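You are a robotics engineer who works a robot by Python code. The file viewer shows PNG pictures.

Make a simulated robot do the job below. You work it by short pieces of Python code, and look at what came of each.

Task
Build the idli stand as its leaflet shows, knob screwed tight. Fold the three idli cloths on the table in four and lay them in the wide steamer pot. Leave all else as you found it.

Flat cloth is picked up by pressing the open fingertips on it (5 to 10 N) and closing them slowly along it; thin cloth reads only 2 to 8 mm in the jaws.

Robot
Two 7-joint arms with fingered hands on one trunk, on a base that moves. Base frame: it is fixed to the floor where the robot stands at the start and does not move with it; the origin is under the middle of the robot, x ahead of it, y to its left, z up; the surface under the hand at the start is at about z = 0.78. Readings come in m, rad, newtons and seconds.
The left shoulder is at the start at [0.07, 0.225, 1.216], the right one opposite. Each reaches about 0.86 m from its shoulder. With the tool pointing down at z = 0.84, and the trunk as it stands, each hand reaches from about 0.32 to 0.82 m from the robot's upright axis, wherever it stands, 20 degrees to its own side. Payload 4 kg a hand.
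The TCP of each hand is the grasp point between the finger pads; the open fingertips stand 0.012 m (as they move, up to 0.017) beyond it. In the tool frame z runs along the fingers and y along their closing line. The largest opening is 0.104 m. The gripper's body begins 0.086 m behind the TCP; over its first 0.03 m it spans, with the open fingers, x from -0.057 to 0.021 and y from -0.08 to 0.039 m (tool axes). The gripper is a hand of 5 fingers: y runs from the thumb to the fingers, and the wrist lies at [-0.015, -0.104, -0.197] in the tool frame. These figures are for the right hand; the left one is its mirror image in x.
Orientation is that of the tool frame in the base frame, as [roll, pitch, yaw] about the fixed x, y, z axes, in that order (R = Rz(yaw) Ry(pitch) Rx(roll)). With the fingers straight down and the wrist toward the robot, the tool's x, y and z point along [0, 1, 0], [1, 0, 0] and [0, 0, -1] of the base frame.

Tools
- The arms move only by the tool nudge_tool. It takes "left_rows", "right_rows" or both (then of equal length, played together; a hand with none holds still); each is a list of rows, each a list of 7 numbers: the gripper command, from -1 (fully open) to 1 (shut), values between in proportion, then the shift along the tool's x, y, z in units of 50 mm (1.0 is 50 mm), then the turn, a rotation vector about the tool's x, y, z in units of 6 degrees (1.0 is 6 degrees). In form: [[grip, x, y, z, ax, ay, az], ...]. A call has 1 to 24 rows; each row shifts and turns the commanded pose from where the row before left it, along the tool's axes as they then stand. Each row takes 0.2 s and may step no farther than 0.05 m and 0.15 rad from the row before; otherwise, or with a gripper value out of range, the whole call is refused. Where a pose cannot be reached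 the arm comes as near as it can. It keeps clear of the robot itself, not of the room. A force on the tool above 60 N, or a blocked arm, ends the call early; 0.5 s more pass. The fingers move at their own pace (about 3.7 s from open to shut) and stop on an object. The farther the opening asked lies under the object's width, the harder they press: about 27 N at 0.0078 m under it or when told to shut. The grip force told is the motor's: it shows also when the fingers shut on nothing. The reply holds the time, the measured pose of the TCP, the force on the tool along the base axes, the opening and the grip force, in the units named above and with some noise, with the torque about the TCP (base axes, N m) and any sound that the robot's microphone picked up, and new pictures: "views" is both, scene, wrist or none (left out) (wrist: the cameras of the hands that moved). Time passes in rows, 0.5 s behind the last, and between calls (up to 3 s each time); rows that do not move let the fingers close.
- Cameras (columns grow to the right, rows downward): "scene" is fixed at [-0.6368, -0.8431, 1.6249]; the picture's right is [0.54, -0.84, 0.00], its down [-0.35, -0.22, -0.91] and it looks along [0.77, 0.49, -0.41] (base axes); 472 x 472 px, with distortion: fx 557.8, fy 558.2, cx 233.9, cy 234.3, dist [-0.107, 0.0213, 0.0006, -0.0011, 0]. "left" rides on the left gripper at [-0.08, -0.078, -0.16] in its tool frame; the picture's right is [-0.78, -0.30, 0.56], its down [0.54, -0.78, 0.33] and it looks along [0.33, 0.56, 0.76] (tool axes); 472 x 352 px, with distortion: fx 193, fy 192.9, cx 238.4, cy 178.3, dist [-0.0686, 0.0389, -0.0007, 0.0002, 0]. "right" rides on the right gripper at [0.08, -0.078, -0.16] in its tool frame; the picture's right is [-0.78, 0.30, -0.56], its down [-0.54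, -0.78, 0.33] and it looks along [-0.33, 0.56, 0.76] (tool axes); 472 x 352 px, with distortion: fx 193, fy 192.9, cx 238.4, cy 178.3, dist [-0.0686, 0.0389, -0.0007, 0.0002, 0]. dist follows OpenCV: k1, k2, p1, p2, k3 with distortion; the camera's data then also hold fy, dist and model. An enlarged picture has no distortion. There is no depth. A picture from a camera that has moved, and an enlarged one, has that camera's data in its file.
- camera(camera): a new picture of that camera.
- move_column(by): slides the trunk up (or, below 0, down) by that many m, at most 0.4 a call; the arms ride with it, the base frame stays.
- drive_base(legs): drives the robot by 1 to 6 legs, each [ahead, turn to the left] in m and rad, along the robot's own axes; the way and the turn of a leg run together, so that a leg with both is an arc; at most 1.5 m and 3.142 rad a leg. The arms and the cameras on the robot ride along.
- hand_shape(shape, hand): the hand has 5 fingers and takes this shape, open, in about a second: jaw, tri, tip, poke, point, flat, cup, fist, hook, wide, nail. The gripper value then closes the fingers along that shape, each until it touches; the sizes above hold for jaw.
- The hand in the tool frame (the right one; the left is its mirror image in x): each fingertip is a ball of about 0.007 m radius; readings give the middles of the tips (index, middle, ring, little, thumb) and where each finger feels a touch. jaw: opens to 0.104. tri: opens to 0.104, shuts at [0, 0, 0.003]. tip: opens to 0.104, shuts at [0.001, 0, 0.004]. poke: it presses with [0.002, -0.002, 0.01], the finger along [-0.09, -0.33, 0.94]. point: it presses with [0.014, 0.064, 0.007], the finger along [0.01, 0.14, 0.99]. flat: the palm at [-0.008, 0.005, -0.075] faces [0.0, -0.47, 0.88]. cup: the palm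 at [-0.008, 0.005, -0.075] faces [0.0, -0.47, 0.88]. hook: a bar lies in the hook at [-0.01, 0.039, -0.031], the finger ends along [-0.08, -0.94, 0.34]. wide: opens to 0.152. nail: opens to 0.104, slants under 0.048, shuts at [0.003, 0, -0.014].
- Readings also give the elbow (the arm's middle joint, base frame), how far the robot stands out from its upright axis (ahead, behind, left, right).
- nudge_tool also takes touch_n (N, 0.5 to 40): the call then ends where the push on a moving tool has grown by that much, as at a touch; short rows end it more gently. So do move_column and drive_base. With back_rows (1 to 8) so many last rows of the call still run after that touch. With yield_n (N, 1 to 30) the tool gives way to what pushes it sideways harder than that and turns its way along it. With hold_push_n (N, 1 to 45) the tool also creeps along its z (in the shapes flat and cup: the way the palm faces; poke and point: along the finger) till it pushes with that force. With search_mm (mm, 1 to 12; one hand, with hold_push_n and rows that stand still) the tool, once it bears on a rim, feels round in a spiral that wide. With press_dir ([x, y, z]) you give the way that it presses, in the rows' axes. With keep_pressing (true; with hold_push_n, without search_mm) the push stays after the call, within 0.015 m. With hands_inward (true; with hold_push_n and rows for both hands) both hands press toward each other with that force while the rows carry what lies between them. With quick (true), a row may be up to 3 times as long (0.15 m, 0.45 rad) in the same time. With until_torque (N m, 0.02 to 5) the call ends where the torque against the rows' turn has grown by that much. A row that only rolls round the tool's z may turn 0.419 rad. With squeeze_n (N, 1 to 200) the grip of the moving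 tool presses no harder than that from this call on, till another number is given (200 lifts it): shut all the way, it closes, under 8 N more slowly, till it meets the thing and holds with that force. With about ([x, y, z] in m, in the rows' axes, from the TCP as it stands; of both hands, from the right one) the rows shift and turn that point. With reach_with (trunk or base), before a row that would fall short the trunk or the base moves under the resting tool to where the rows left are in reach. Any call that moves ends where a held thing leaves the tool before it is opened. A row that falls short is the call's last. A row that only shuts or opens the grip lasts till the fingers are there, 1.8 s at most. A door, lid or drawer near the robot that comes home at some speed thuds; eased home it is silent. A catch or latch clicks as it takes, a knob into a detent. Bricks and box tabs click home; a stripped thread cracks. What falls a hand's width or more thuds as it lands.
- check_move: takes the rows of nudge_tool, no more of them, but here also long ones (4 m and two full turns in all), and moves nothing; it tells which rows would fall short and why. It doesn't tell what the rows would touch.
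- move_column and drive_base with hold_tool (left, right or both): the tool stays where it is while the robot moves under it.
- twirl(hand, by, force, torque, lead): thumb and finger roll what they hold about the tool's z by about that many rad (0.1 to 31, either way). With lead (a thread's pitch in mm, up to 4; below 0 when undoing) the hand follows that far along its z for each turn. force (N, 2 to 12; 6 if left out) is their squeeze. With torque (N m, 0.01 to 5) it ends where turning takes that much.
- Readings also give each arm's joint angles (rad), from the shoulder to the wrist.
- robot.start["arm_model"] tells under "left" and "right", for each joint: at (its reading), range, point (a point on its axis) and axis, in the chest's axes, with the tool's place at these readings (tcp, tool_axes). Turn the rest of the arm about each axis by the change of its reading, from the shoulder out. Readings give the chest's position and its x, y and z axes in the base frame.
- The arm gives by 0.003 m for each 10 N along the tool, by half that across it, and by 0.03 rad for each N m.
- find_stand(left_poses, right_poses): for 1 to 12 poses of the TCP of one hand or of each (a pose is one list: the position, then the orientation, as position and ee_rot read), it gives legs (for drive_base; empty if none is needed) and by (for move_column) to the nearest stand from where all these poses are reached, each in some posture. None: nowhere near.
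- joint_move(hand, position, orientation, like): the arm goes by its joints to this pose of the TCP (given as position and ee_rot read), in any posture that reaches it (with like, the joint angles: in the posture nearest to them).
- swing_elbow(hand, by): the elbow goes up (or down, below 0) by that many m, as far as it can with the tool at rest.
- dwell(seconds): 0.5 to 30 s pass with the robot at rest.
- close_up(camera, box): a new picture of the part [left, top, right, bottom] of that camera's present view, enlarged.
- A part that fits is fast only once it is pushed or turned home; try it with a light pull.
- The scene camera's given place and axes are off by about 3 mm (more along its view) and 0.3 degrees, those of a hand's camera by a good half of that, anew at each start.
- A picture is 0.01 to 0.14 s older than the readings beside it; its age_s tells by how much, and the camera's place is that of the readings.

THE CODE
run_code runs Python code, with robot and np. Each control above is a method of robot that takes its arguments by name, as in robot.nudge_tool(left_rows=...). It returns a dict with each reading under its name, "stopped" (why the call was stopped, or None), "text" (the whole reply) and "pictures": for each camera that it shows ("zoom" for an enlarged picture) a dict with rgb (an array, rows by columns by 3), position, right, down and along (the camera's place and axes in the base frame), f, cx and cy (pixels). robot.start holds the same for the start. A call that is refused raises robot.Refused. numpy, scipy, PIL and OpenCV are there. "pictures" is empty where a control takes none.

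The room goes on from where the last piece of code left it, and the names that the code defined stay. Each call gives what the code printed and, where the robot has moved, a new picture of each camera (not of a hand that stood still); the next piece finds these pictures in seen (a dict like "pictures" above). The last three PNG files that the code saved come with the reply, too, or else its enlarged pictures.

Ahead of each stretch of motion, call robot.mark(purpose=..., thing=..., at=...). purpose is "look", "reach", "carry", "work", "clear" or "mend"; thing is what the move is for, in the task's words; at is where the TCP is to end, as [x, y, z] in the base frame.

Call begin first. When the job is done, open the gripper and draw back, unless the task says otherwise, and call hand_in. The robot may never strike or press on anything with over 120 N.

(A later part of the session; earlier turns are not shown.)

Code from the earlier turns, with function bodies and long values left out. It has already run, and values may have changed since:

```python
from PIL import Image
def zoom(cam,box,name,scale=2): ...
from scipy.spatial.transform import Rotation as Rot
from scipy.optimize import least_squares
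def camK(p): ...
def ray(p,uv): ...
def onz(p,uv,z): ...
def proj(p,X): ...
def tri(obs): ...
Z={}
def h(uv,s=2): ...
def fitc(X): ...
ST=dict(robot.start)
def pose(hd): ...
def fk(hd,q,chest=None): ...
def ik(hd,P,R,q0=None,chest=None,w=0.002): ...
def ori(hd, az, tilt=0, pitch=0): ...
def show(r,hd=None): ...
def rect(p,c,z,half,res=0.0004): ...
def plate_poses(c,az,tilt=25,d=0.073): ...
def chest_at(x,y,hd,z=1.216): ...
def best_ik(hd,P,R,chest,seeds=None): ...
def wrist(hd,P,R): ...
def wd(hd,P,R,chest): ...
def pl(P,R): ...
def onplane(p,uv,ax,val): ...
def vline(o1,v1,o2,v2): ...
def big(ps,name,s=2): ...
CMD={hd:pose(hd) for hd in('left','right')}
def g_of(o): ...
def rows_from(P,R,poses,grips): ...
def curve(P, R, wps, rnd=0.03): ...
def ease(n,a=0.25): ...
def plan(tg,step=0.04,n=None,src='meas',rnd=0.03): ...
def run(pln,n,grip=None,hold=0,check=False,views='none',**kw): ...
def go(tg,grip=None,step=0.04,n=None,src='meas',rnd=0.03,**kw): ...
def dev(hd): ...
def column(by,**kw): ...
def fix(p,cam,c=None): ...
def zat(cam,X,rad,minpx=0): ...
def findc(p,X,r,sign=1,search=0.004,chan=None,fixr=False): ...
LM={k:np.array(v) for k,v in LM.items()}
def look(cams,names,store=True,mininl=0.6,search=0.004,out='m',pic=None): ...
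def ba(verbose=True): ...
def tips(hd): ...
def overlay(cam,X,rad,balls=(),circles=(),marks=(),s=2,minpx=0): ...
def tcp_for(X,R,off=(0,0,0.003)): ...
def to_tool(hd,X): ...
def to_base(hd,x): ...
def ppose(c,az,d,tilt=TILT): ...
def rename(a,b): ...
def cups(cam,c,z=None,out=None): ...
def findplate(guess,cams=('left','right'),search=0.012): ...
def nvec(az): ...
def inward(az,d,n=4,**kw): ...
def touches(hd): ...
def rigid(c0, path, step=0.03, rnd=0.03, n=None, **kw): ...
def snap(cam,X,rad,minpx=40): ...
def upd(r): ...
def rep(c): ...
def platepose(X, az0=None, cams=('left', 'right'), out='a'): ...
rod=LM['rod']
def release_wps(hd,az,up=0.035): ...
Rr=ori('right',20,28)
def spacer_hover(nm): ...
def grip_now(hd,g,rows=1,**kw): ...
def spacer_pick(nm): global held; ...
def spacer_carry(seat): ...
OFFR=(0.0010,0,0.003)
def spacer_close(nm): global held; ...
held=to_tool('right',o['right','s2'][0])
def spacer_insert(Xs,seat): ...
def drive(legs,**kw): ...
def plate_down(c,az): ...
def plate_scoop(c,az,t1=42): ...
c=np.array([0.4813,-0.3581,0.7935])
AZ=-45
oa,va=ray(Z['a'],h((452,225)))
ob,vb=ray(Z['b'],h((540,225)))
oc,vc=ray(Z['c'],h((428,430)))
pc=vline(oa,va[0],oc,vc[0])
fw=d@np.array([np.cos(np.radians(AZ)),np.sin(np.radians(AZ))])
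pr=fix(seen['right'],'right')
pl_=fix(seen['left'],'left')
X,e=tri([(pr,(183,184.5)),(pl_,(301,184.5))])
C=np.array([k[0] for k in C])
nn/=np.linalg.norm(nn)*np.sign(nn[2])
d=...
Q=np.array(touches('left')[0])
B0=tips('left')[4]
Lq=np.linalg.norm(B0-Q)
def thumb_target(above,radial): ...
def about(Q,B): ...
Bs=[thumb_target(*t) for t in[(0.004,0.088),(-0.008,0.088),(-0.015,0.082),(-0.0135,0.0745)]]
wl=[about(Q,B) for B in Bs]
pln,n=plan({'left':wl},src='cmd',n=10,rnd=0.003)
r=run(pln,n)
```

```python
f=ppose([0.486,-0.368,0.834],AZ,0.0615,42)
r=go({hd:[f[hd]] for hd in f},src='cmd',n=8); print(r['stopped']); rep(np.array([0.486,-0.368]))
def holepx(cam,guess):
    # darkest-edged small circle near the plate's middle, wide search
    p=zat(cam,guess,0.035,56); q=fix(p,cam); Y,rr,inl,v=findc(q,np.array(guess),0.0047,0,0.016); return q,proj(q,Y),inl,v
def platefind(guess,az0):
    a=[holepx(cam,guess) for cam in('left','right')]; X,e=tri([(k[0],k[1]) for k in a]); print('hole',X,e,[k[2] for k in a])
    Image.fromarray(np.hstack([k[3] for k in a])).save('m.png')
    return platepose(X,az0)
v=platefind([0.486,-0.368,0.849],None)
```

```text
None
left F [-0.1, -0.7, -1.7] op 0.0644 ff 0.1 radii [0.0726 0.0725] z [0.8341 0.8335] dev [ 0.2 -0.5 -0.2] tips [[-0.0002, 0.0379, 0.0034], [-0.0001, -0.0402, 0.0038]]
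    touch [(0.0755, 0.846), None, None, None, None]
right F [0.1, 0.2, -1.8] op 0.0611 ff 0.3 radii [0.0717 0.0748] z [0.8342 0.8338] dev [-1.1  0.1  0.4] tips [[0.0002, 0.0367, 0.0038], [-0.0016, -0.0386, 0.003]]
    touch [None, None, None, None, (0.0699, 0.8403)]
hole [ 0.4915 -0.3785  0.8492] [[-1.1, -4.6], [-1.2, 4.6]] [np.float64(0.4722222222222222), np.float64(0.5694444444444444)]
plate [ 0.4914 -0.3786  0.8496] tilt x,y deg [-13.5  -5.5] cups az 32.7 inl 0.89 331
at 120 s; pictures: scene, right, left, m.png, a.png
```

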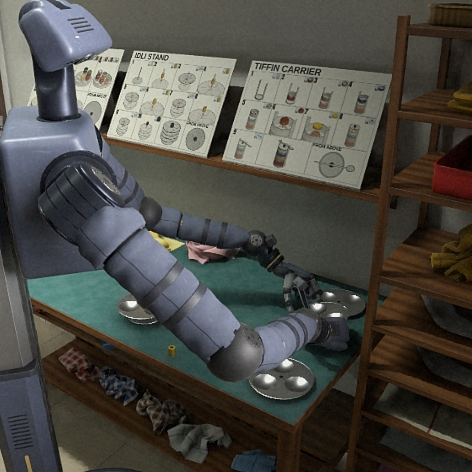

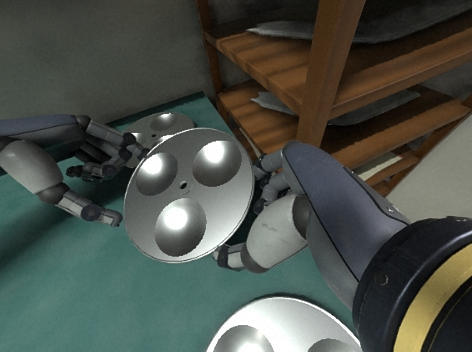

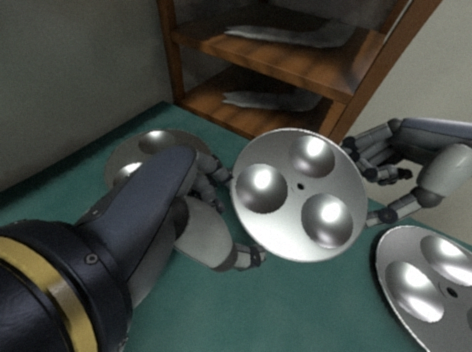

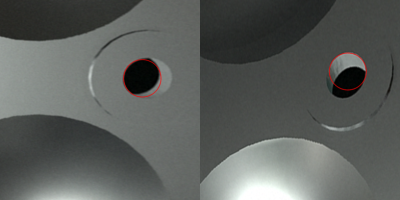

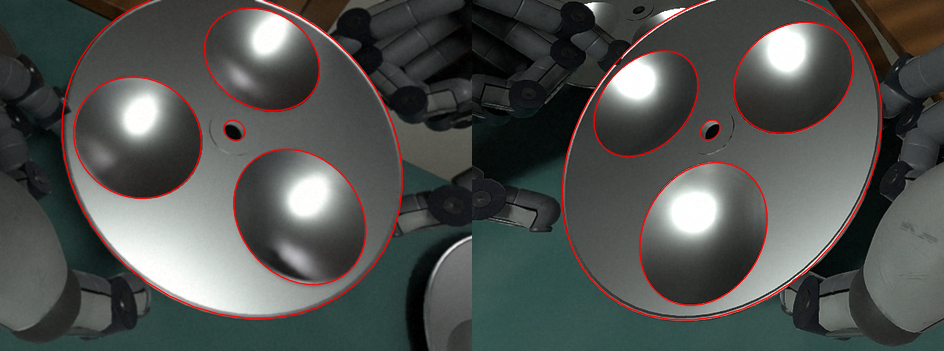

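```python
X=v[:3].copy(); nn=Rot.from_rotvec([v[3],v[4],0]).as_matrix()[:,2]
Q=np.array(touches('left')[0]); B0=tips('left')[4]; Lq=np.linalg.norm(B0-Q)
d=B0-X; print('thumb above',d@nn,'radial',np.linalg.norm(d-nn*(d@nn)))
Bs=[thumb_target(*t) for t in[(-0.004,0.087),(-0.015,0.083),(-0.0135,0.074)]]
wl=[about(Q,B) for B in Bs]
def swing(hd,fix_i,mov_i,radius):
    T=tips(hd); F=T[fix_i]; M=T[mov_i]
    f=lambda a:F+Rot.from_euler('z',a).as_matrix()@(M-F)
    a=least_squares(lambda a:np.linalg.norm((f(a[0])-X)[:2])-radius,[0.0]).x[0]; Rz=Rot.from_euler('z',a).as_matrix(); print(hd,'yaw',np.degrees(a))
    return (F+Rz@(CMD[hd][0]-F),Rz@CMD[hd][1])
tl=swing('left',0,4,0.072); tr=swing('right',4,0,0.071)
r=go({'left':wl},src='cmd',n=7,rnd=0.003); print(r['stopped'])
r=go({'left':[tl],'right':[tr]},src='cmd',n=8); print(r['stopped']); rep(X)
v=platefind([X[0],X[1],0.849],None)
```

```text
thumb above 0.0023832747098530577 radial 0.08357381953335301
left yaw 9.092136924940768
right yaw -6.45278935395914
None
None
left F [-1.0, 0.2, -1.6] op 0.0634 ff 0.1 radii [0.0708 0.0721] z [0.8331 0.8337] dev [ 0.6 -0.4 -0.5] tips [[0.0002, 0.0379, 0.0039], [0.0, -0.0395, 0.0031]]
    touch [None, None, None, None, (0.072, 0.8445)]
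right F [-0.6, -2.0, -1.1] op 0.0637 ff 0.1 radii [0.0726 0.0766] z [0.8336 0.834 ] dev [-0.5 -0.2  0.2] tips [[-0.0004, 0.0384, 0.0037], [-0.0005, -0.0384, 0.0035]]
    touch [(0.0762, 0.8497), None, None, None, None]
hole [ 0.4895 -0.3806  0.8496] [[-0.1, -0.7], [-0.1, 0.7]] [np.float64(0.9305555555555556), np.float64(0.9444444444444444)]
plate [ 0.4899 -0.3807  0.8496] tilt x,y deg [-1.6  1.8] cups az 32.2 inl 0.92 347
at 124 s; pictures: scene, right, left, m.png, a.png
```

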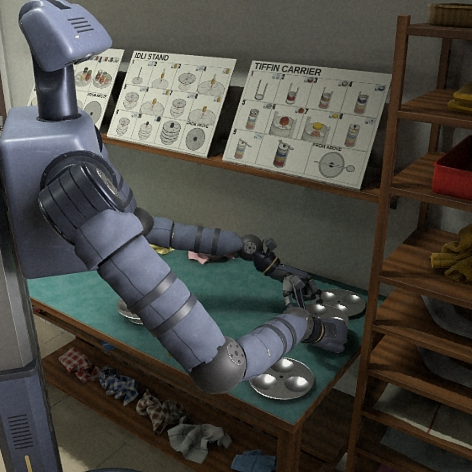

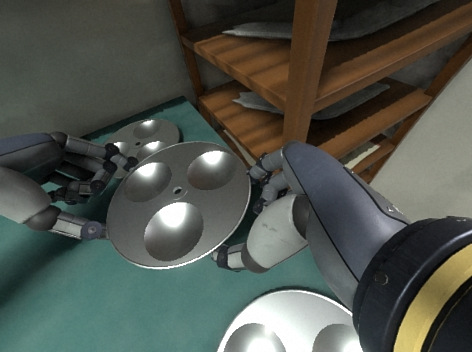

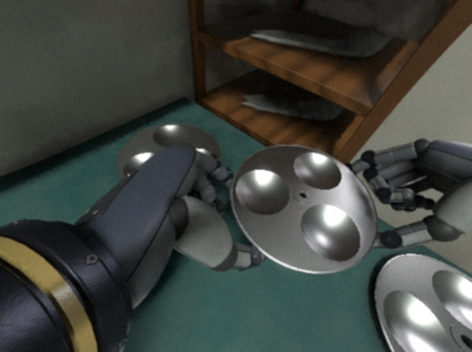

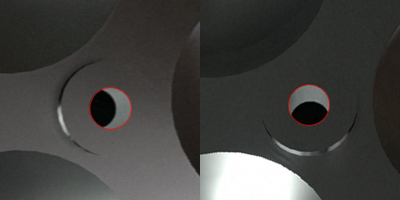

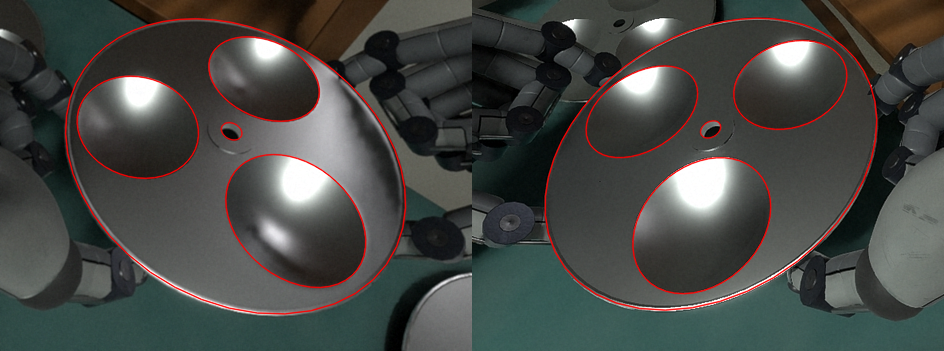

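```python
robot.mark(purpose='carry',thing='idli plate',at=[*map(float,LM['rod'][:2]),0.845])
def plate_home(v,turn,target):
    c0=v[:3].copy(); rr=np.linalg.norm(c0[:2]); c1=np.r_[c0[:2]*min(1,0.50/rr),0.945]
    r=rigid(c0,[(c0*0.8+c1*0.2+[0,0,0.02],0),(c1,0)],step=0.028); assert not r['stopped']
    x=to_tool('left',c1); h0=ST['robot x, y, heading'][2]
    keep={hd:(pose(hd)[1].T@(CMD[hd][0]-pose(hd)[0]),pose(hd)[1].T@CMD[hd][1]) for hd in CMD}
    r=drive([[0,float(np.radians(turn))]]); dh=np.degrees(r['robot x, y, heading'][2]-h0)
    return platefind(to_base('left',x),np.degrees(v[5])+dh)
def plate_over(v,target):
    rod=LM['rod']; c0=v[:3].copy(); dy=(target-np.degrees(v[5])+60)%120-60; print('turn by',dy)
    Qm=Rot.from_euler('z',dy,degrees=True).as_matrix()@Rot.from_rotvec([-v[3],-v[4],0]).as_matrix()
    path=[(np.array([rod[0]+0.012,rod[1],0.945]),Qm),(np.array([rod[0],rod[1],0.928]),Qm)]
    r=rigid(c0,path,step=0.025,rnd=0.015); print(r['stopped']); rep(rod)
    v=platefind([rod[0],rod[1],0.928],target); print('off mm',(v[:2]-rod[:2])*1000)
    im,_=overlay('scene',[*rod[:2],0.88],0.06,circles=[([*rod[:2],0.8405],0.009),([*rod[:2],0.8665],0.009),([*rod[:2],0.8925],0.009),(rod,0.003)],minpx=60,s=1); Image.fromarray(im).save('b.png')
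    return v
v=plate_home(v,40,79.7)
im,_=overlay('scene',[*rod[:2],0.88],0.04,circles=[(LM['rod'],0.003)],minpx=60,s=1); Image.fromarray(im).save('b.png')
```

```text
base [0.0028, 0.001, 0.015] None
hole [0.4983 0.0275 0.9467] [[0.0, 0.3], [0.0, -0.3]] [np.float64(0.75), np.float64(0.8611111111111112)]
plate [0.4986 0.0275 0.9467] tilt x,y deg [-0.   2.6] cups az 73.9 inl 0.84 331
at 135 s; pictures: scene, right, left, m.png, a.png, b.png
```

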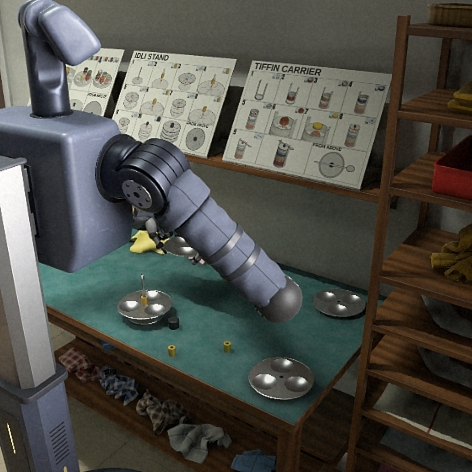

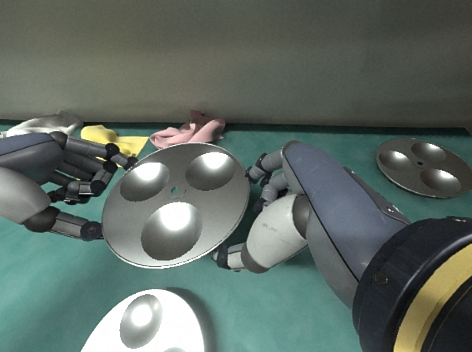

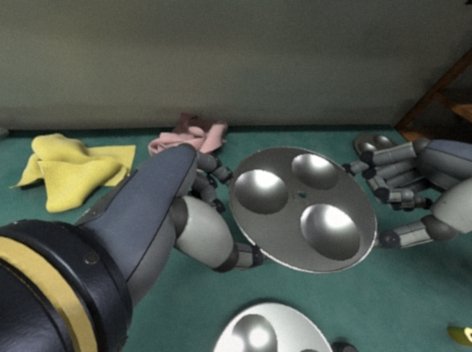

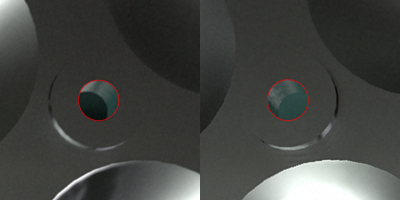

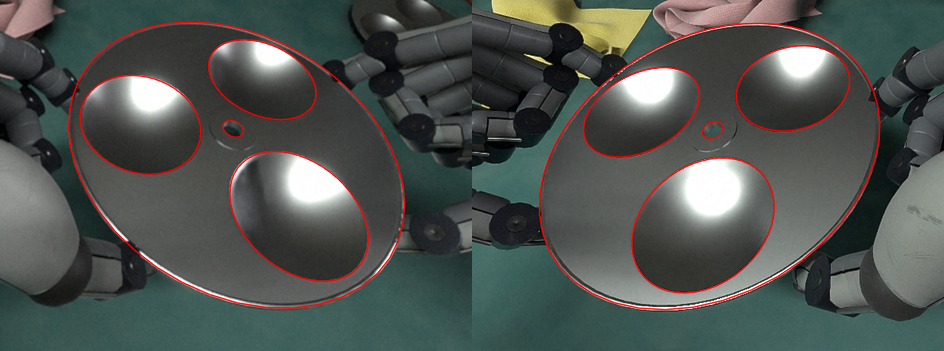

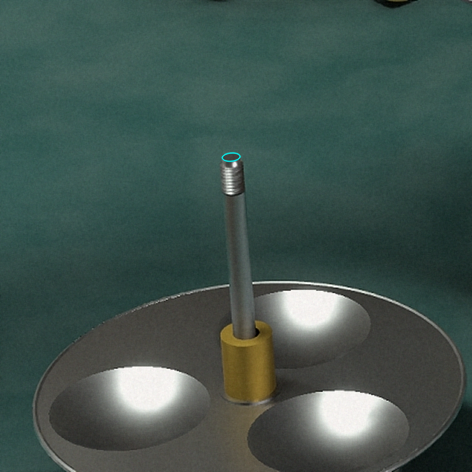

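```python
v2=v.copy(); v2[3:5]*=0.3
v=plate_over(v2,79.7)
```

```text
turn by 5.799520062224801
None
left F [-0.1, -1.2, -0.7] op 0.0637 ff 0.0 radii [0.0712 0.0706] z [0.911  0.9124] dev [-0.4  0.3  0.8] tips [[-0.0001, 0.0387, 0.0049], [-0.003, -0.0393, 0.0038]]
    touch [(0.073, 0.9237), None, None, None, (0.0748, 0.9264)]
right F [1.9, -0.5, 0.9] op 0.064 ff 0.0 radii [0.0711 0.0755] z [0.9103 0.9095] dev [-1.1  0.3 -0.3] tips [[-0.0003, 0.0382, 0.0036], [-0.0005, -0.0384, 0.0035]]
    touch [(0.0745, 0.9246), None, None, None, None]
hole [0.3413 0.0738 0.9275] [[-0.0, -0.4], [-0.1, 0.4]] [np.float64(0.875), np.float64(1.0)]
plate [0.3416 0.0739 0.9275] tilt x,y deg [-0.2  2. ] cups az 79.6 inl 0.89 366
off mm [-0.6613  0.3773]
at 137 s; pictures: scene, right, left, m.png, a.png, b.png
```

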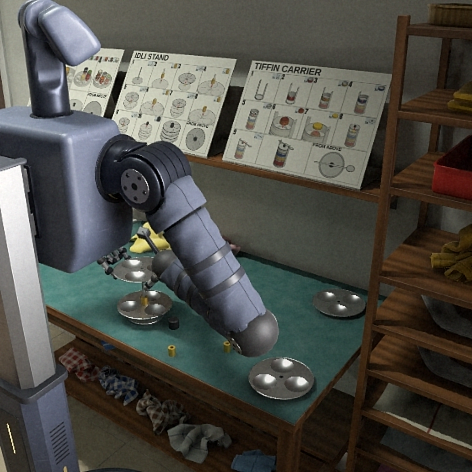

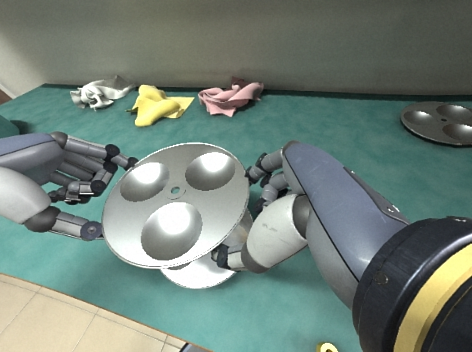

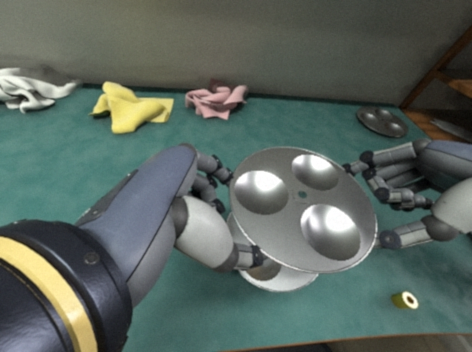

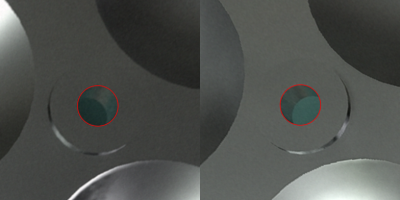

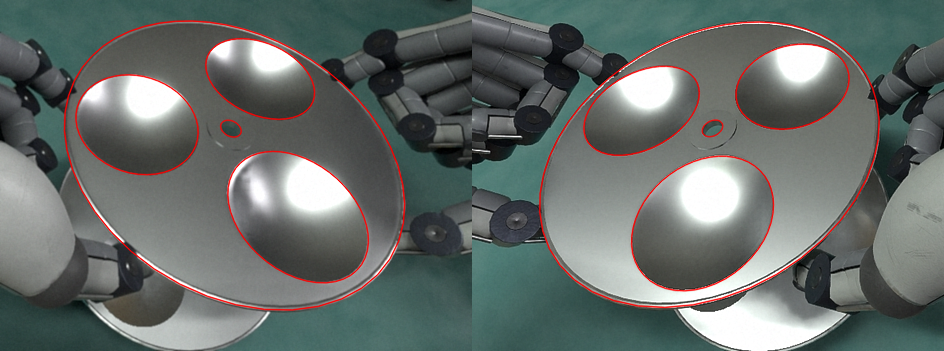

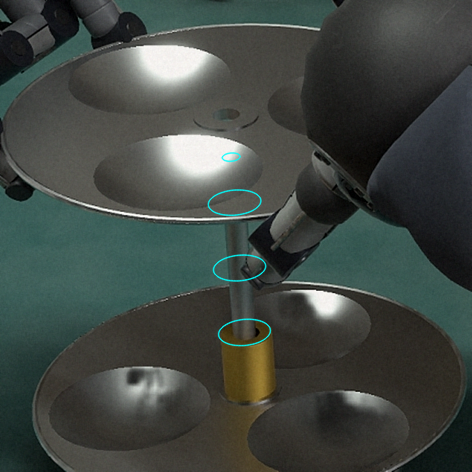

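```python
def plate_lower(v,zstop,target):
    rod=LM['rod']; c0=v[:3].copy(); c1=np.array([rod[0],rod[1],max(0.904,zstop)])
    r=rigid(c0,[(np.array([rod[0],rod[1],0.921]),0),(c1,0)],step=0.006,rnd=0.003); print(r['stopped'])
    v=platepose(c1,target)
    assert abs(v[2]-c1[2])<0.002 and np.abs(v[3:5]).max()<0.07
    if zstop<c1[2]:
        r=rigid(v[:3]*[0,0,1]+[rod[0],rod[1],0],[(np.array([rod[0],rod[1],zstop]),0)],step=0.012); print(r['stopped']); rep(rod)
        v=platepose([rod[0],rod[1],zstop],target)
    return v
v=plate_lower(v,0.8478,79.7)
im,_=overlay('scene',[*rod[:2],0.84],0.1,circles=[(rod,0.003)],minpx=60,s=2); Image.fromarray(im).save('b.png')
```

```text
None
plate [0.3429 0.0733 0.9039] tilt x,y deg [-0.3  1.7] cups az 79.5 inl 0.79 338
None
left F [-0.4, 0.6, 1.3] op 0.0604 ff 0.0 radii [0.0721 0.0708] z [0.8318 0.8319] dev [-0.3  0.1 -0.2] tips [[0.0002, 0.0382, 0.0027], [-0.0019, -0.0392, 0.0027]]
    touch [None, None, None, None, (0.074, 0.8457)]
right F [2.1, -1.3, -1.3] op 0.0604 ff 0.0 radii [0.0723 0.0751] z [0.8315 0.8308] dev [-0.1 -0.1  0.7] tips [[-0.0008, 0.037, 0.0032], [-0.0005, -0.0384, 0.0035]]
    touch [(0.0739, 0.8441), None, None, None, None]
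plate [0.3423 0.0734 0.8486] tilt x,y deg [-0.4  1.2] cups az 79.8 inl 0.75 330
at 141 s; pictures: scene, right, left, a.png, b.png
```

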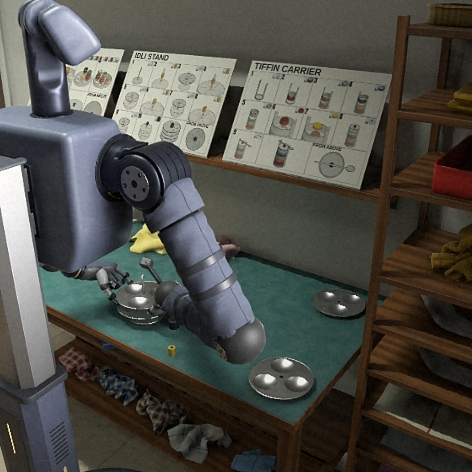

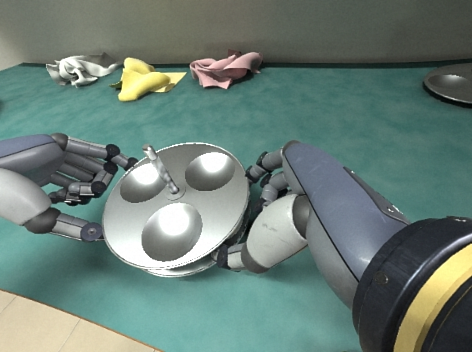

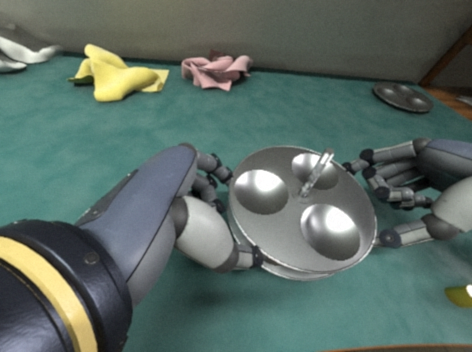

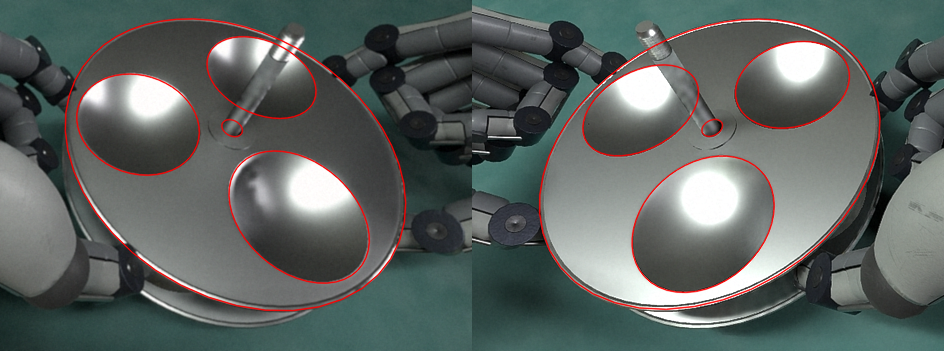

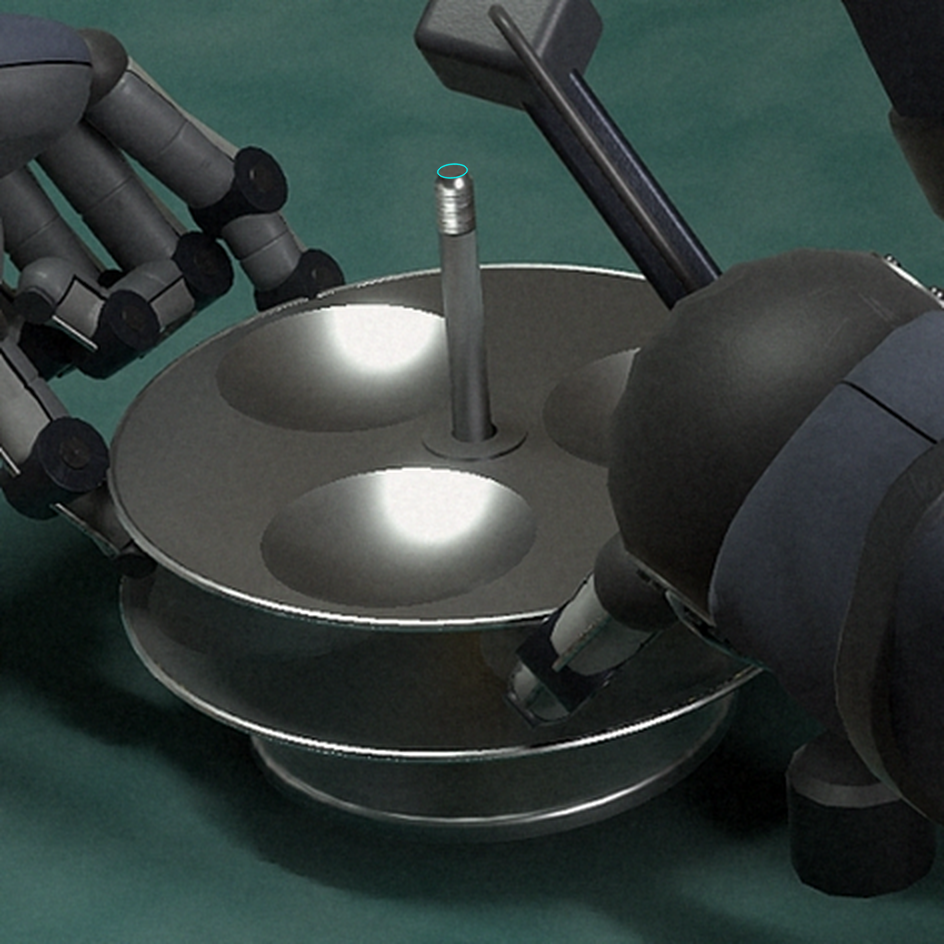

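```python
def hand_az(hd): y=CMD[hd][1][:,1]; return np.degrees(np.arctan2(y[1],y[0]))
def release(down=0.002,up=0.035):
    robot.mark(purpose='clear',thing='idli plate',at=list(map(float,pose('right')[0]-0.04*nvec(hand_az('right'))+[0,0,up])))
    tg={}
    for hd in CMD:
        P,R=CMD[hd]; n=(1 if hd=='left' else -1)*nvec(hand_az(hd))
        tg[hd]=[(P+0.004*n-[0,0,down],R),(P+0.019*n-[0,0,down],R),(P+0.042*n+[0,0,up],R)]
    return go(tg,src='cmd',step=0.011,rnd=0.004)
def spacer_hover(nm): return tcp_for([*LM[nm][:2],0.83],Rr,OFFR)
def spacer_down(nm):
    o=look(['right'],[nm],store=False); X=o['right',nm][0]
    Pg=tcp_for([*X[:2],0.7945],Rr,(0.0008,0,0.003))
    r=go({'right':[(Pg,Rr)]},grip={'right':g_of(0.028)},step=0.014); print('err',pose('right')[0]-Pg)
    o=look(['right'],[nm],store=False,search=0.003); X=o['right',nm][0]
    off=(tips('right')[[0,4]]-X)@nvec(20); print('lateral offset of tips',off); return off.mean()
r=release()
robot.mark(purpose='reach',thing='spacer',at=[*map(float,LM['s1'][:2]),0.797])
PARK=(np.array([0.325,0.21,0.89]),ori('left',8,42))
r=go({'right':[(np.array([0.275,-0.075,0.875]),ori('right',12,33)),(spacer_hover('s1'),Rr)],'left':[PARK]},grip={'right':g_of(0.034)},step=0.03); show(r)
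v=platepose([rod[0],rod[1],0.8445],80,cams=('left','right'))
off=spacer_down('s1')
```

```text
t 144.6 stopped None
left pos [0.3257, 0.2105, 0.8898] rot [3.139, 0.737, 1.712] F [0.7, -2.9, -0.9] T [-0.06, -0.04, 0.19] open 0.063 ff 0.0 elbow [-0.047, 0.484, 1.143] q [-0.661, 0.913, -0.166, 2.155, 0.614, -0.3, 0.937]
right pos [0.2412, -0.1041, 0.8322] rot [-3.14, -0.489, 1.922] F [-0.6, -2.0, -0.1] T [0.58, 0.18, 0.05] open 0.033 ff 0.1 elbow [0.094, -0.503, 1.139] q [0.059, 1.063, -1.26, 2.173, -0.227, -0.483, 1.522]
   left joints allow a turn about the tool's z of [5.411, -2.443]
   right joints allow a turn about the tool's z of [2.269, -5.061]
plate [0.3421 0.0746 0.8445] tilt x,y deg [-0.1  0.2] cups az 78.9 inl 0.71 331
right s1 [ 0.2395 -0.1008  0.8023] d_mm [-0.1  0.3] r 4.58 inl 1.00
err [-0.0002  0.0006  0.    ]
right s1 [ 0.2395 -0.1007  0.8023] d_mm [-0.2  0.4] r 4.60 inl 1.00
lateral offset of tips [ 0.001  -0.0005]
at 146 s; pictures: scene, right, left, a.png, m.png
```

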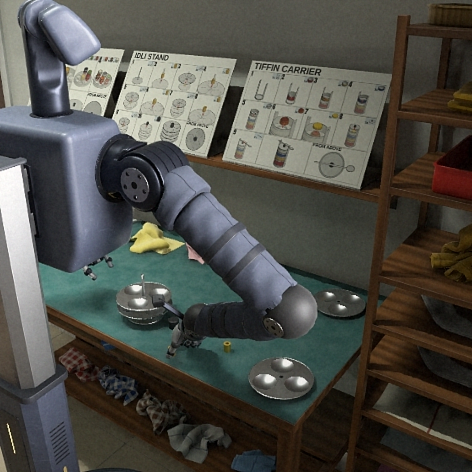

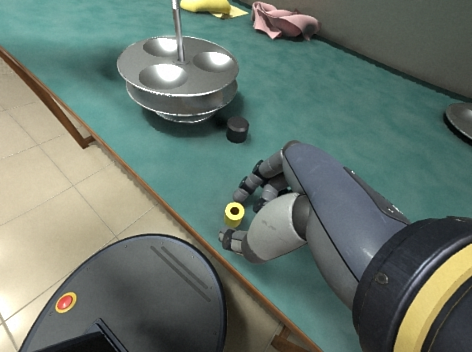

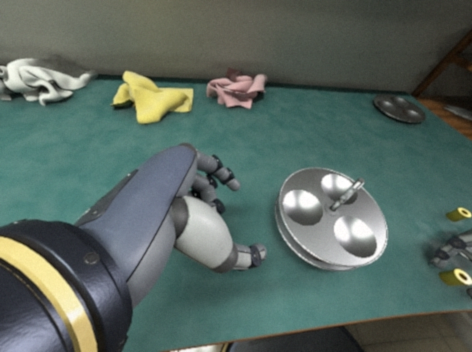

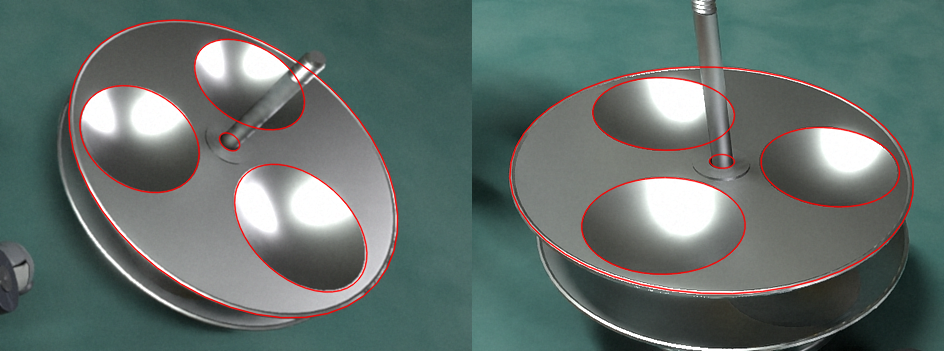

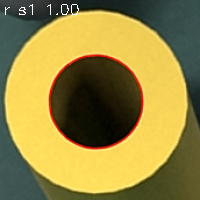

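```python
def trim(off):
    d=-(off+0.0011)
    if abs(d)>0.0005: go({'right':[(pose('right')[0]+d*nvec(20),Rr)]},n=1)
trim(off); spacer_close('s1'); Xs=spacer_carry(0.8445)
```

```text
None open 0.0102 ff 4.8 [[-0.0003, 0.0077, 0.0043], None, None, None, [0.0, -0.01, 0.0028]] [[0.0009, 0.0113, 0.0053], [-0.0004, -0.0152, 0.0041]]
right s1 [ 0.2379 -0.1012  0.8023] d_mm [-1.8 -0.1] r 4.60 inl 1.00
held [ 0.0051 -0.001  -0.0035]
None err [ 0.0012 -0.0002 -0.0004]
right sh [0.3434 0.0734 0.936 ] d_mm [-0.   0.1] r 4.60 inl 1.00
left sh [0.3434 0.0731 0.936 ] d_mm [-0.1 -0.2] r 4.60 inl 1.00
top [0.3433 0.0734 0.9362] [[-0.1, 0.3], [-0.1, -0.3]] rod [0.3422 0.0736 0.9104]
at 151 s; pictures: scene, right, m.png, a.png
```

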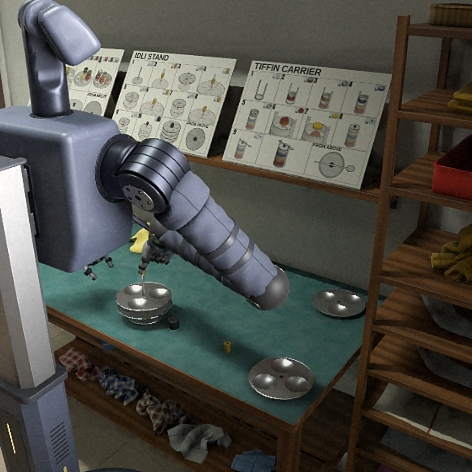

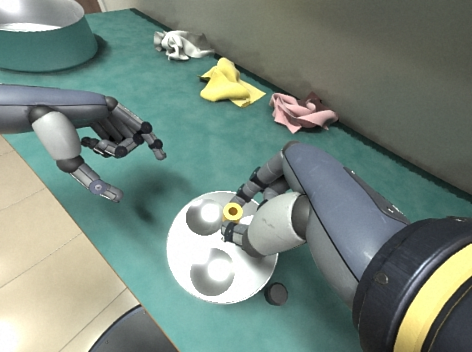

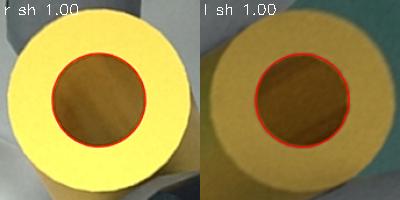

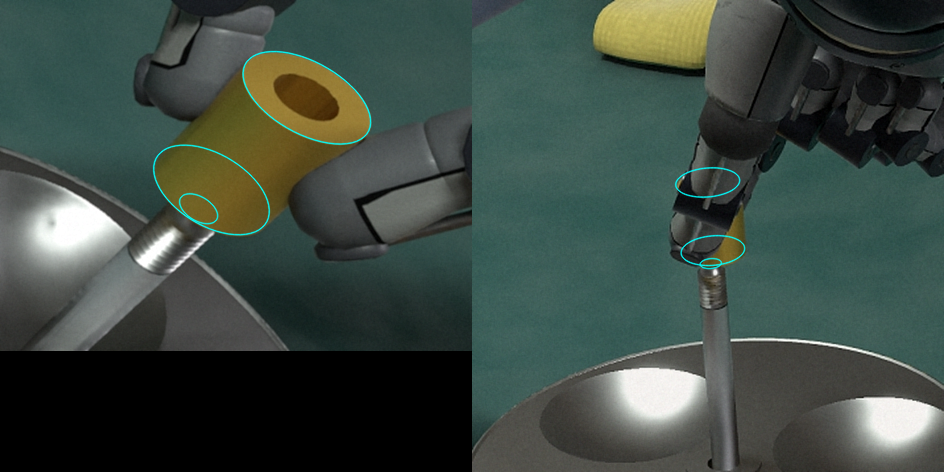

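```python
def spacer_insert(Xs,seat):
    P,_=pose('right'); d=LM['rod']-Xs
    r=go({'right':[(P+[d[0],d[1],-0.003],Rr),(P+[d[0],d[1],seat+0.0228-Xs[2]],Rr)]},step=0.008,rnd=0.001,touch_n=7); show(r,'right')
    LM['sh']=to_base('right',held); print('top',LM['sh'])
    big([{'rgb':overlay(cam,LM['sh'],0.035,circles=[(LM['sh'],0.009),([*LM['rod'][:2],seat],0.011),(LM['rod'],0.003)],minpx=50,s=1)[0]} for cam in('left','right')],'a',1)
    return r
r=spacer_insert(Xs-[0,0.0003,0],0.8445)
print(cups('scene',LM['p4'],0.7925)[0]); look(['scene'],['p4','p3'],store=False)
```

```text
t 154.1 stopped None
right pos [0.3445, 0.0709, 0.8616] rot [3.142, -0.483, 1.92] F [-0.3, -0.3, -2.0] T [0.36, 0.1, 0.15] open 0.0099 ff 4.7 elbow [0.208, -0.365, 1.049] q [0.449, 0.504, -1.36, 1.963, 0.12, -0.878, 1.333]
   right_touch [[-0.0008, 0.0068, 0.004], None, None, None, [0.0005, -0.009, 0.0033]]
   right joints allow a turn about the tool's z of [1.571, -4.189]
top [0.3426 0.0733 0.867 ]
79.5
scene p4 [ 0.6795 -0.3598  0.7935] d_mm [0.1 0.1] r 4.65 inl 0.99
scene p3 [ 0.2954 -0.3791  0.7935] d_mm [-0.2 -0.1] r 4.69 inl 1.00
at 154 s; pictures: scene, right, a.png, m.png
```

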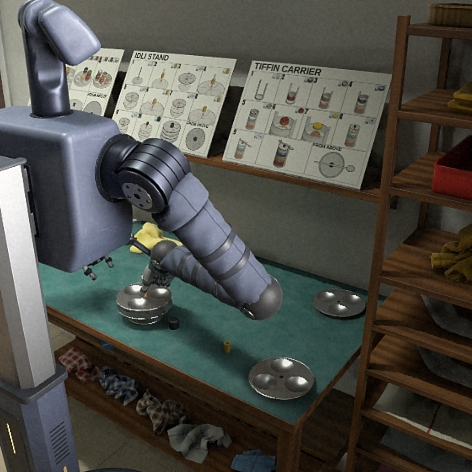

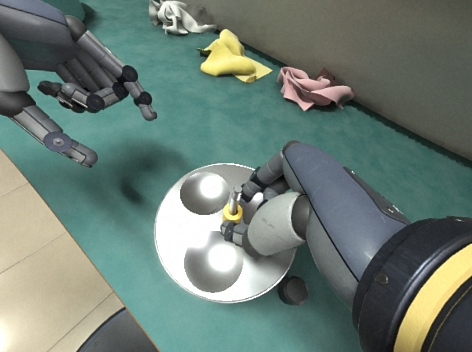

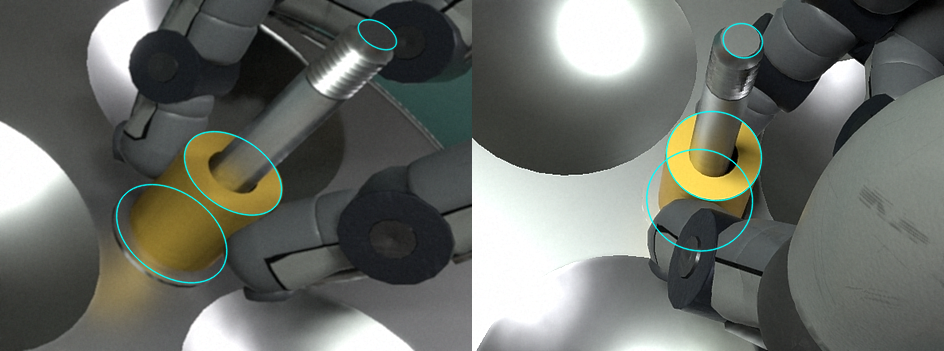

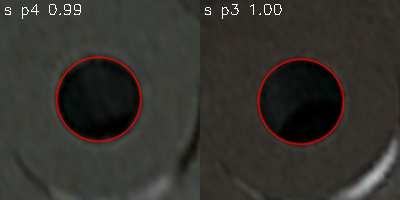

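```python
P,_=pose('right')
robot.mark(purpose='clear',thing='spacer',at=list(map(float,P+[0.01,-0.03,0.06])))
grip_now('right',g_of(0.034))
c4=LM['p4'].copy(); a4=79.5
def cupc(c,a): return np.array([c[0]+0.043*np.cos(np.radians(a)),c[1]+0.043*np.sin(np.radians(a)),0])
mid4=(cupc(c4,a4+120)+cupc(c4,a4+240))/2; Rd=ori('right',a4-90,5)
Ph=tcp_for(mid4+[0,0,0.812],Rd,(0,-0.0005,0.0035))
robot.mark(purpose='reach',thing='idli plate',at=list(map(float,Ph-[0,0,0.022])))
tg={'right':[(P+[0.008,-0.022,0.035],Rr),(P+[0.06,-0.08,0.06],ori('right',15,24)),(np.array([0.62,-0.32,0.85]),ori('right',-7,8)),(Ph,Rd)]}
go(tg,check=True); robot.check_move(right_rows=rows_from(*pose('right'),[(Ph-[0,0,0.024],Rd)],[0]))['text']
r=go(tg,grip={'right':g_of(0.0595)},step=0.04,rnd=0.05); show(r,'right')
T=tips('right'); o=look(['right'],['p4'],store=False)
im,_=overlay('right',c4,0.09,balls=T[[0,4]],marks=[[*T[0,:2],0.7925],[*T[4,:2],0.7925]],circles=[(cupc(c4,a4+120*k)+[0,0,0.7925],0.028) for k in range(3)]); Image.fromarray(im).save('a.png')
```

```text
every row is in reach
right fingertips at the last pose, as now bent (base frame): [[0.7, -0.386, 0.811], [0.671, -0.394, 0.862], [0.664, -0.409, 0.869], [0.661, -0.421, 0.874], [0.651, -0.377, 0.812]]
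t 160.1 stopped None
right pos [0.6757, -0.382, 0.815] rot [-3.135, -0.087, 1.385] F [-0.5, -1.3, -1.0] T [0.19, -0.06, -0.12] open 0.0574 ff 0.0 elbow [0.292, -0.41, 1.152] q [0.901, 0.667, -1.274, 0.791, 1.04, -0.492, 0.52]
   right joints allow a turn about the tool's z of [1.047, 0.0]
right p4 [ 0.6792 -0.3602  0.7935] d_mm [-0.2 -0.3] r 4.71 inl 1.00
at 160 s; pictures: scene, right, m.png, a.png
```

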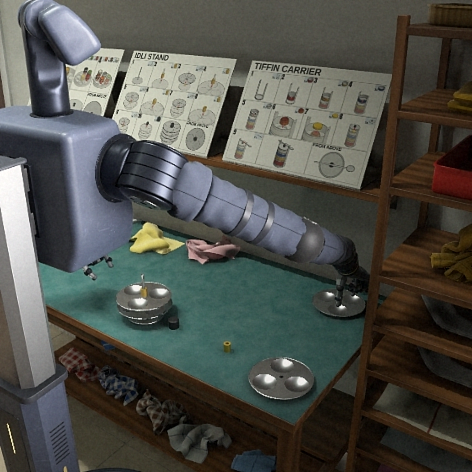

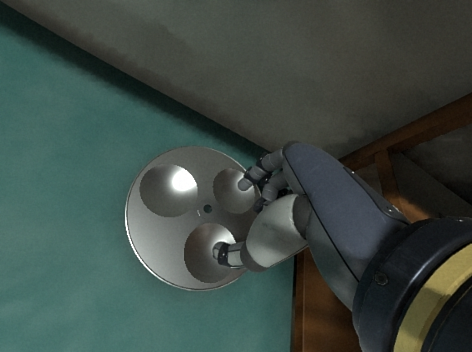

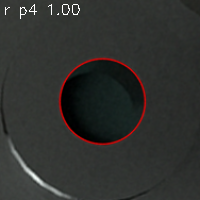

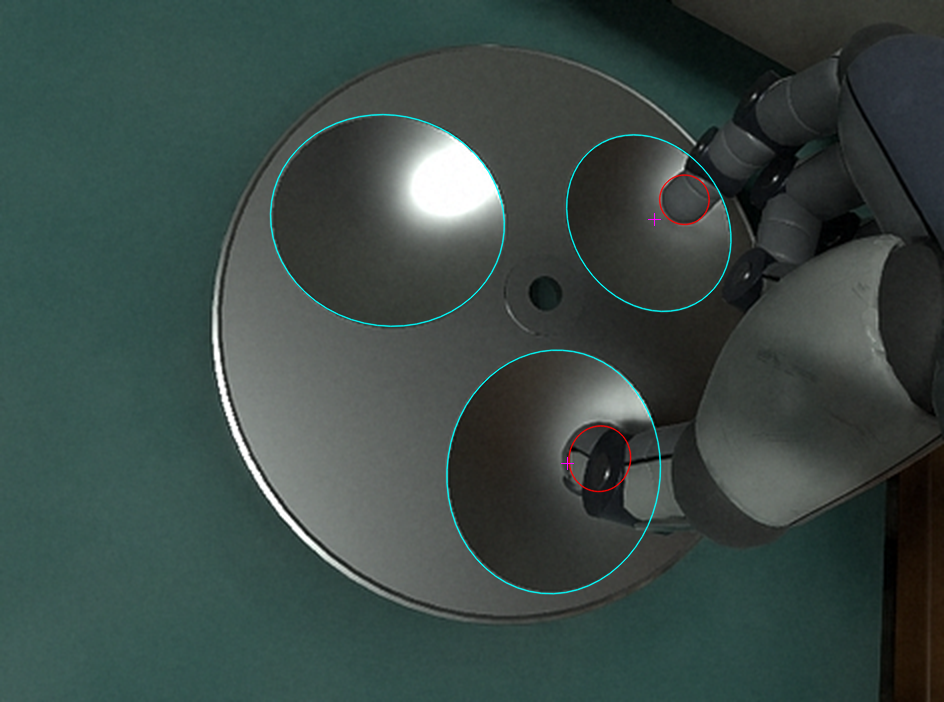

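```python
r=go({'right':[(Ph-[0,0,0.0245],Rd)]},step=0.006,touch_n=5,hold=0); show(r,'right'); rep(c4)
```

```text
STOPPED stopped in row 5 (right hand): the force on the tool changed by as much as was asked; the commanded pose now lies on the row's line, as far along as the tool got
t 162.0 stopped stopped in row 5 (right hand): the force on the tool changed by as much as was asked; the commanded pose now lies on the row's line, as far along as the tool got
right pos [0.6765, -0.3811, 0.7951] rot [3.136, -0.086, 1.386] F [-2.1, -1.0, -0.3] T [0.26, -0.27, -0.11] open 0.0591 ff 0.0 elbow [0.296, -0.395, 1.142] q [0.881, 0.611, -1.264, 0.691, 1.072, -0.436, 0.459]
   right_touch [None, None, None, None, [-0.0057, -0.0419, 0.0106]]
   right joints allow a turn about the tool's z of [0.0, 0.0]
   stopped in row 5 (right hand) the force on the tool changed by as much as was asked; the commanded pose now lies on the row's line, as far along as the tool got
left F [0.3, -2.4, -0.9] op 0.063 ff 0.0 radii [0.6543 0.686 ] z [0.8867 0.8885] dev [-0.2 -0.1  0.8] tips [[-0.0001, 0.0374, 0.0047], [-0.0008, -0.0392, 0.0026]]
    touch []
right F [-2.1, -1.0, -0.3] op 0.0591 ff 0.0 radii [0.0434 0.0432] z [0.7907 0.7917] dev [0. 0. 0.] tips [[0.0, 0.037, 0.0046], [-0.0002, -0.0387, 0.0032]]
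    touch [None, None, None, None, (0.0484, 0.7838)]
at 162 s; pictures: scene, right
```

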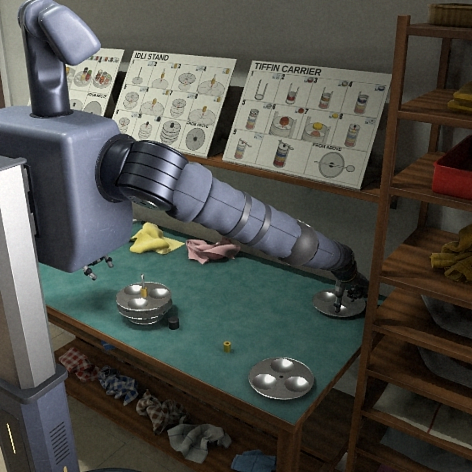

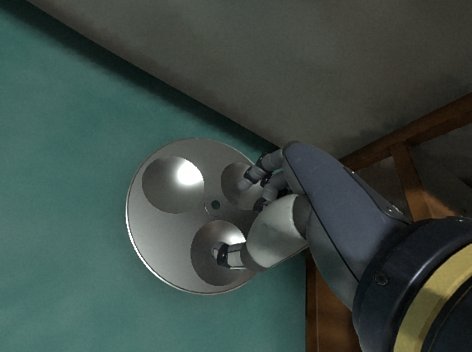

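```python
c4=np.array([0.6792,-0.3602,0.7935]); dest=np.array([0.55,-0.16,0.7935]); AZ=-15
robot.mark(purpose='carry',thing='idli plate',at=[0.559,-0.18,0.793])
P,R=pose('right'); Q=Rot.from_euler('z',36,degrees=True).as_matrix()
Pe=dest+Q@(P-c4)-[0,0,0.002]
Q1=Rot.from_euler('z',0.5,degrees=True).as_matrix()
lw=ppose([*dest[:2],0.85],AZ,0.12,22)['left']
tg={'right':[(P+[-0.002,0.003,-0.002],Q1@Rd),(Pe,Q@Rd)],'left':[(np.array([0.47,0.16,0.90]),ori('left',0,32)),lw]}
pln,n=plan(tg,step=0.025,rnd=0.03); print(n)
pr_,_=plan({'right':tg['right']},n=n,rnd=0.001); pln['right']=pr_['right']
r=run(pln,n); show(r); rep(dest)
X=findplate(dest,search=0.012); print(cups('right',X,0.7925)[0])
```

```text
20
t 166.4 stopped None
left pos [0.5819, -0.0435, 0.8524] rot [-3.14, 0.379, 1.312] F [-1.7, -0.6, 0.8] T [-0.17, -0.3, 0.14] open 0.063 ff 0.0 elbow [0.259, 0.258, 1.049] q [0.583, 0.134, -0.834, 1.232, 0.529, -0.833, 0.55]
right pos [0.5607, -0.1815, 0.7961] rot [3.138, -0.089, 2.02] F [0.8, -5.3, 6.0] T [0.32, -0.37, -0.02] open 0.0578 ff 1.0 elbow [0.262, -0.424, 1.133] q [0.778, 0.721, -1.379, 1.363, 0.838, -0.487, 0.449]
   right_touch [[0.0012, 0.04, 0.0123], None, None, None, [-0.0013, -0.0404, 0.0119]]
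   left joints allow a turn about the tool's z of [1.222, -1.047]
   right joints allow a turn about the tool's z of [2.618, -0.175]
left F [-1.7, -0.6, 0.8] op 0.063 ff 0.0 radii [0.125  0.1251] z [0.848  0.8503] dev [-0.1 -0.8  1.3] tips [[-0.0001, 0.0374, 0.0047], [-0.0008, -0.0392, 0.0026]]
    touch []
right F [0.8, -5.3, 6.0] op 0.0578 ff 1.0 radii [0.0438 0.0445] z [0.7917 0.7924] dev [ 0.6 -3.   3. ] tips [[-0.0006, 0.0362, 0.0045], [-0.0031, -0.0358, 0.0033]]
    touch [(0.0458, 0.7841), None, None, None, (0.0468, 0.784)]
left pq [ 0.5604 -0.1716  0.7935] d_mm [ 10.4 -11.6] r 4.68 inl 0.97
right pq [ 0.5603 -0.1712  0.7935] d_mm [ 10.3 -11.2] r 4.72 inl 0.97
tri [ 0.5602 -0.1713  0.7939] [[0.0, 0.6], [0.8, -0.1]]
116.5
at 166 s; pictures: scene, right, left, mleft.png, mright.png
```

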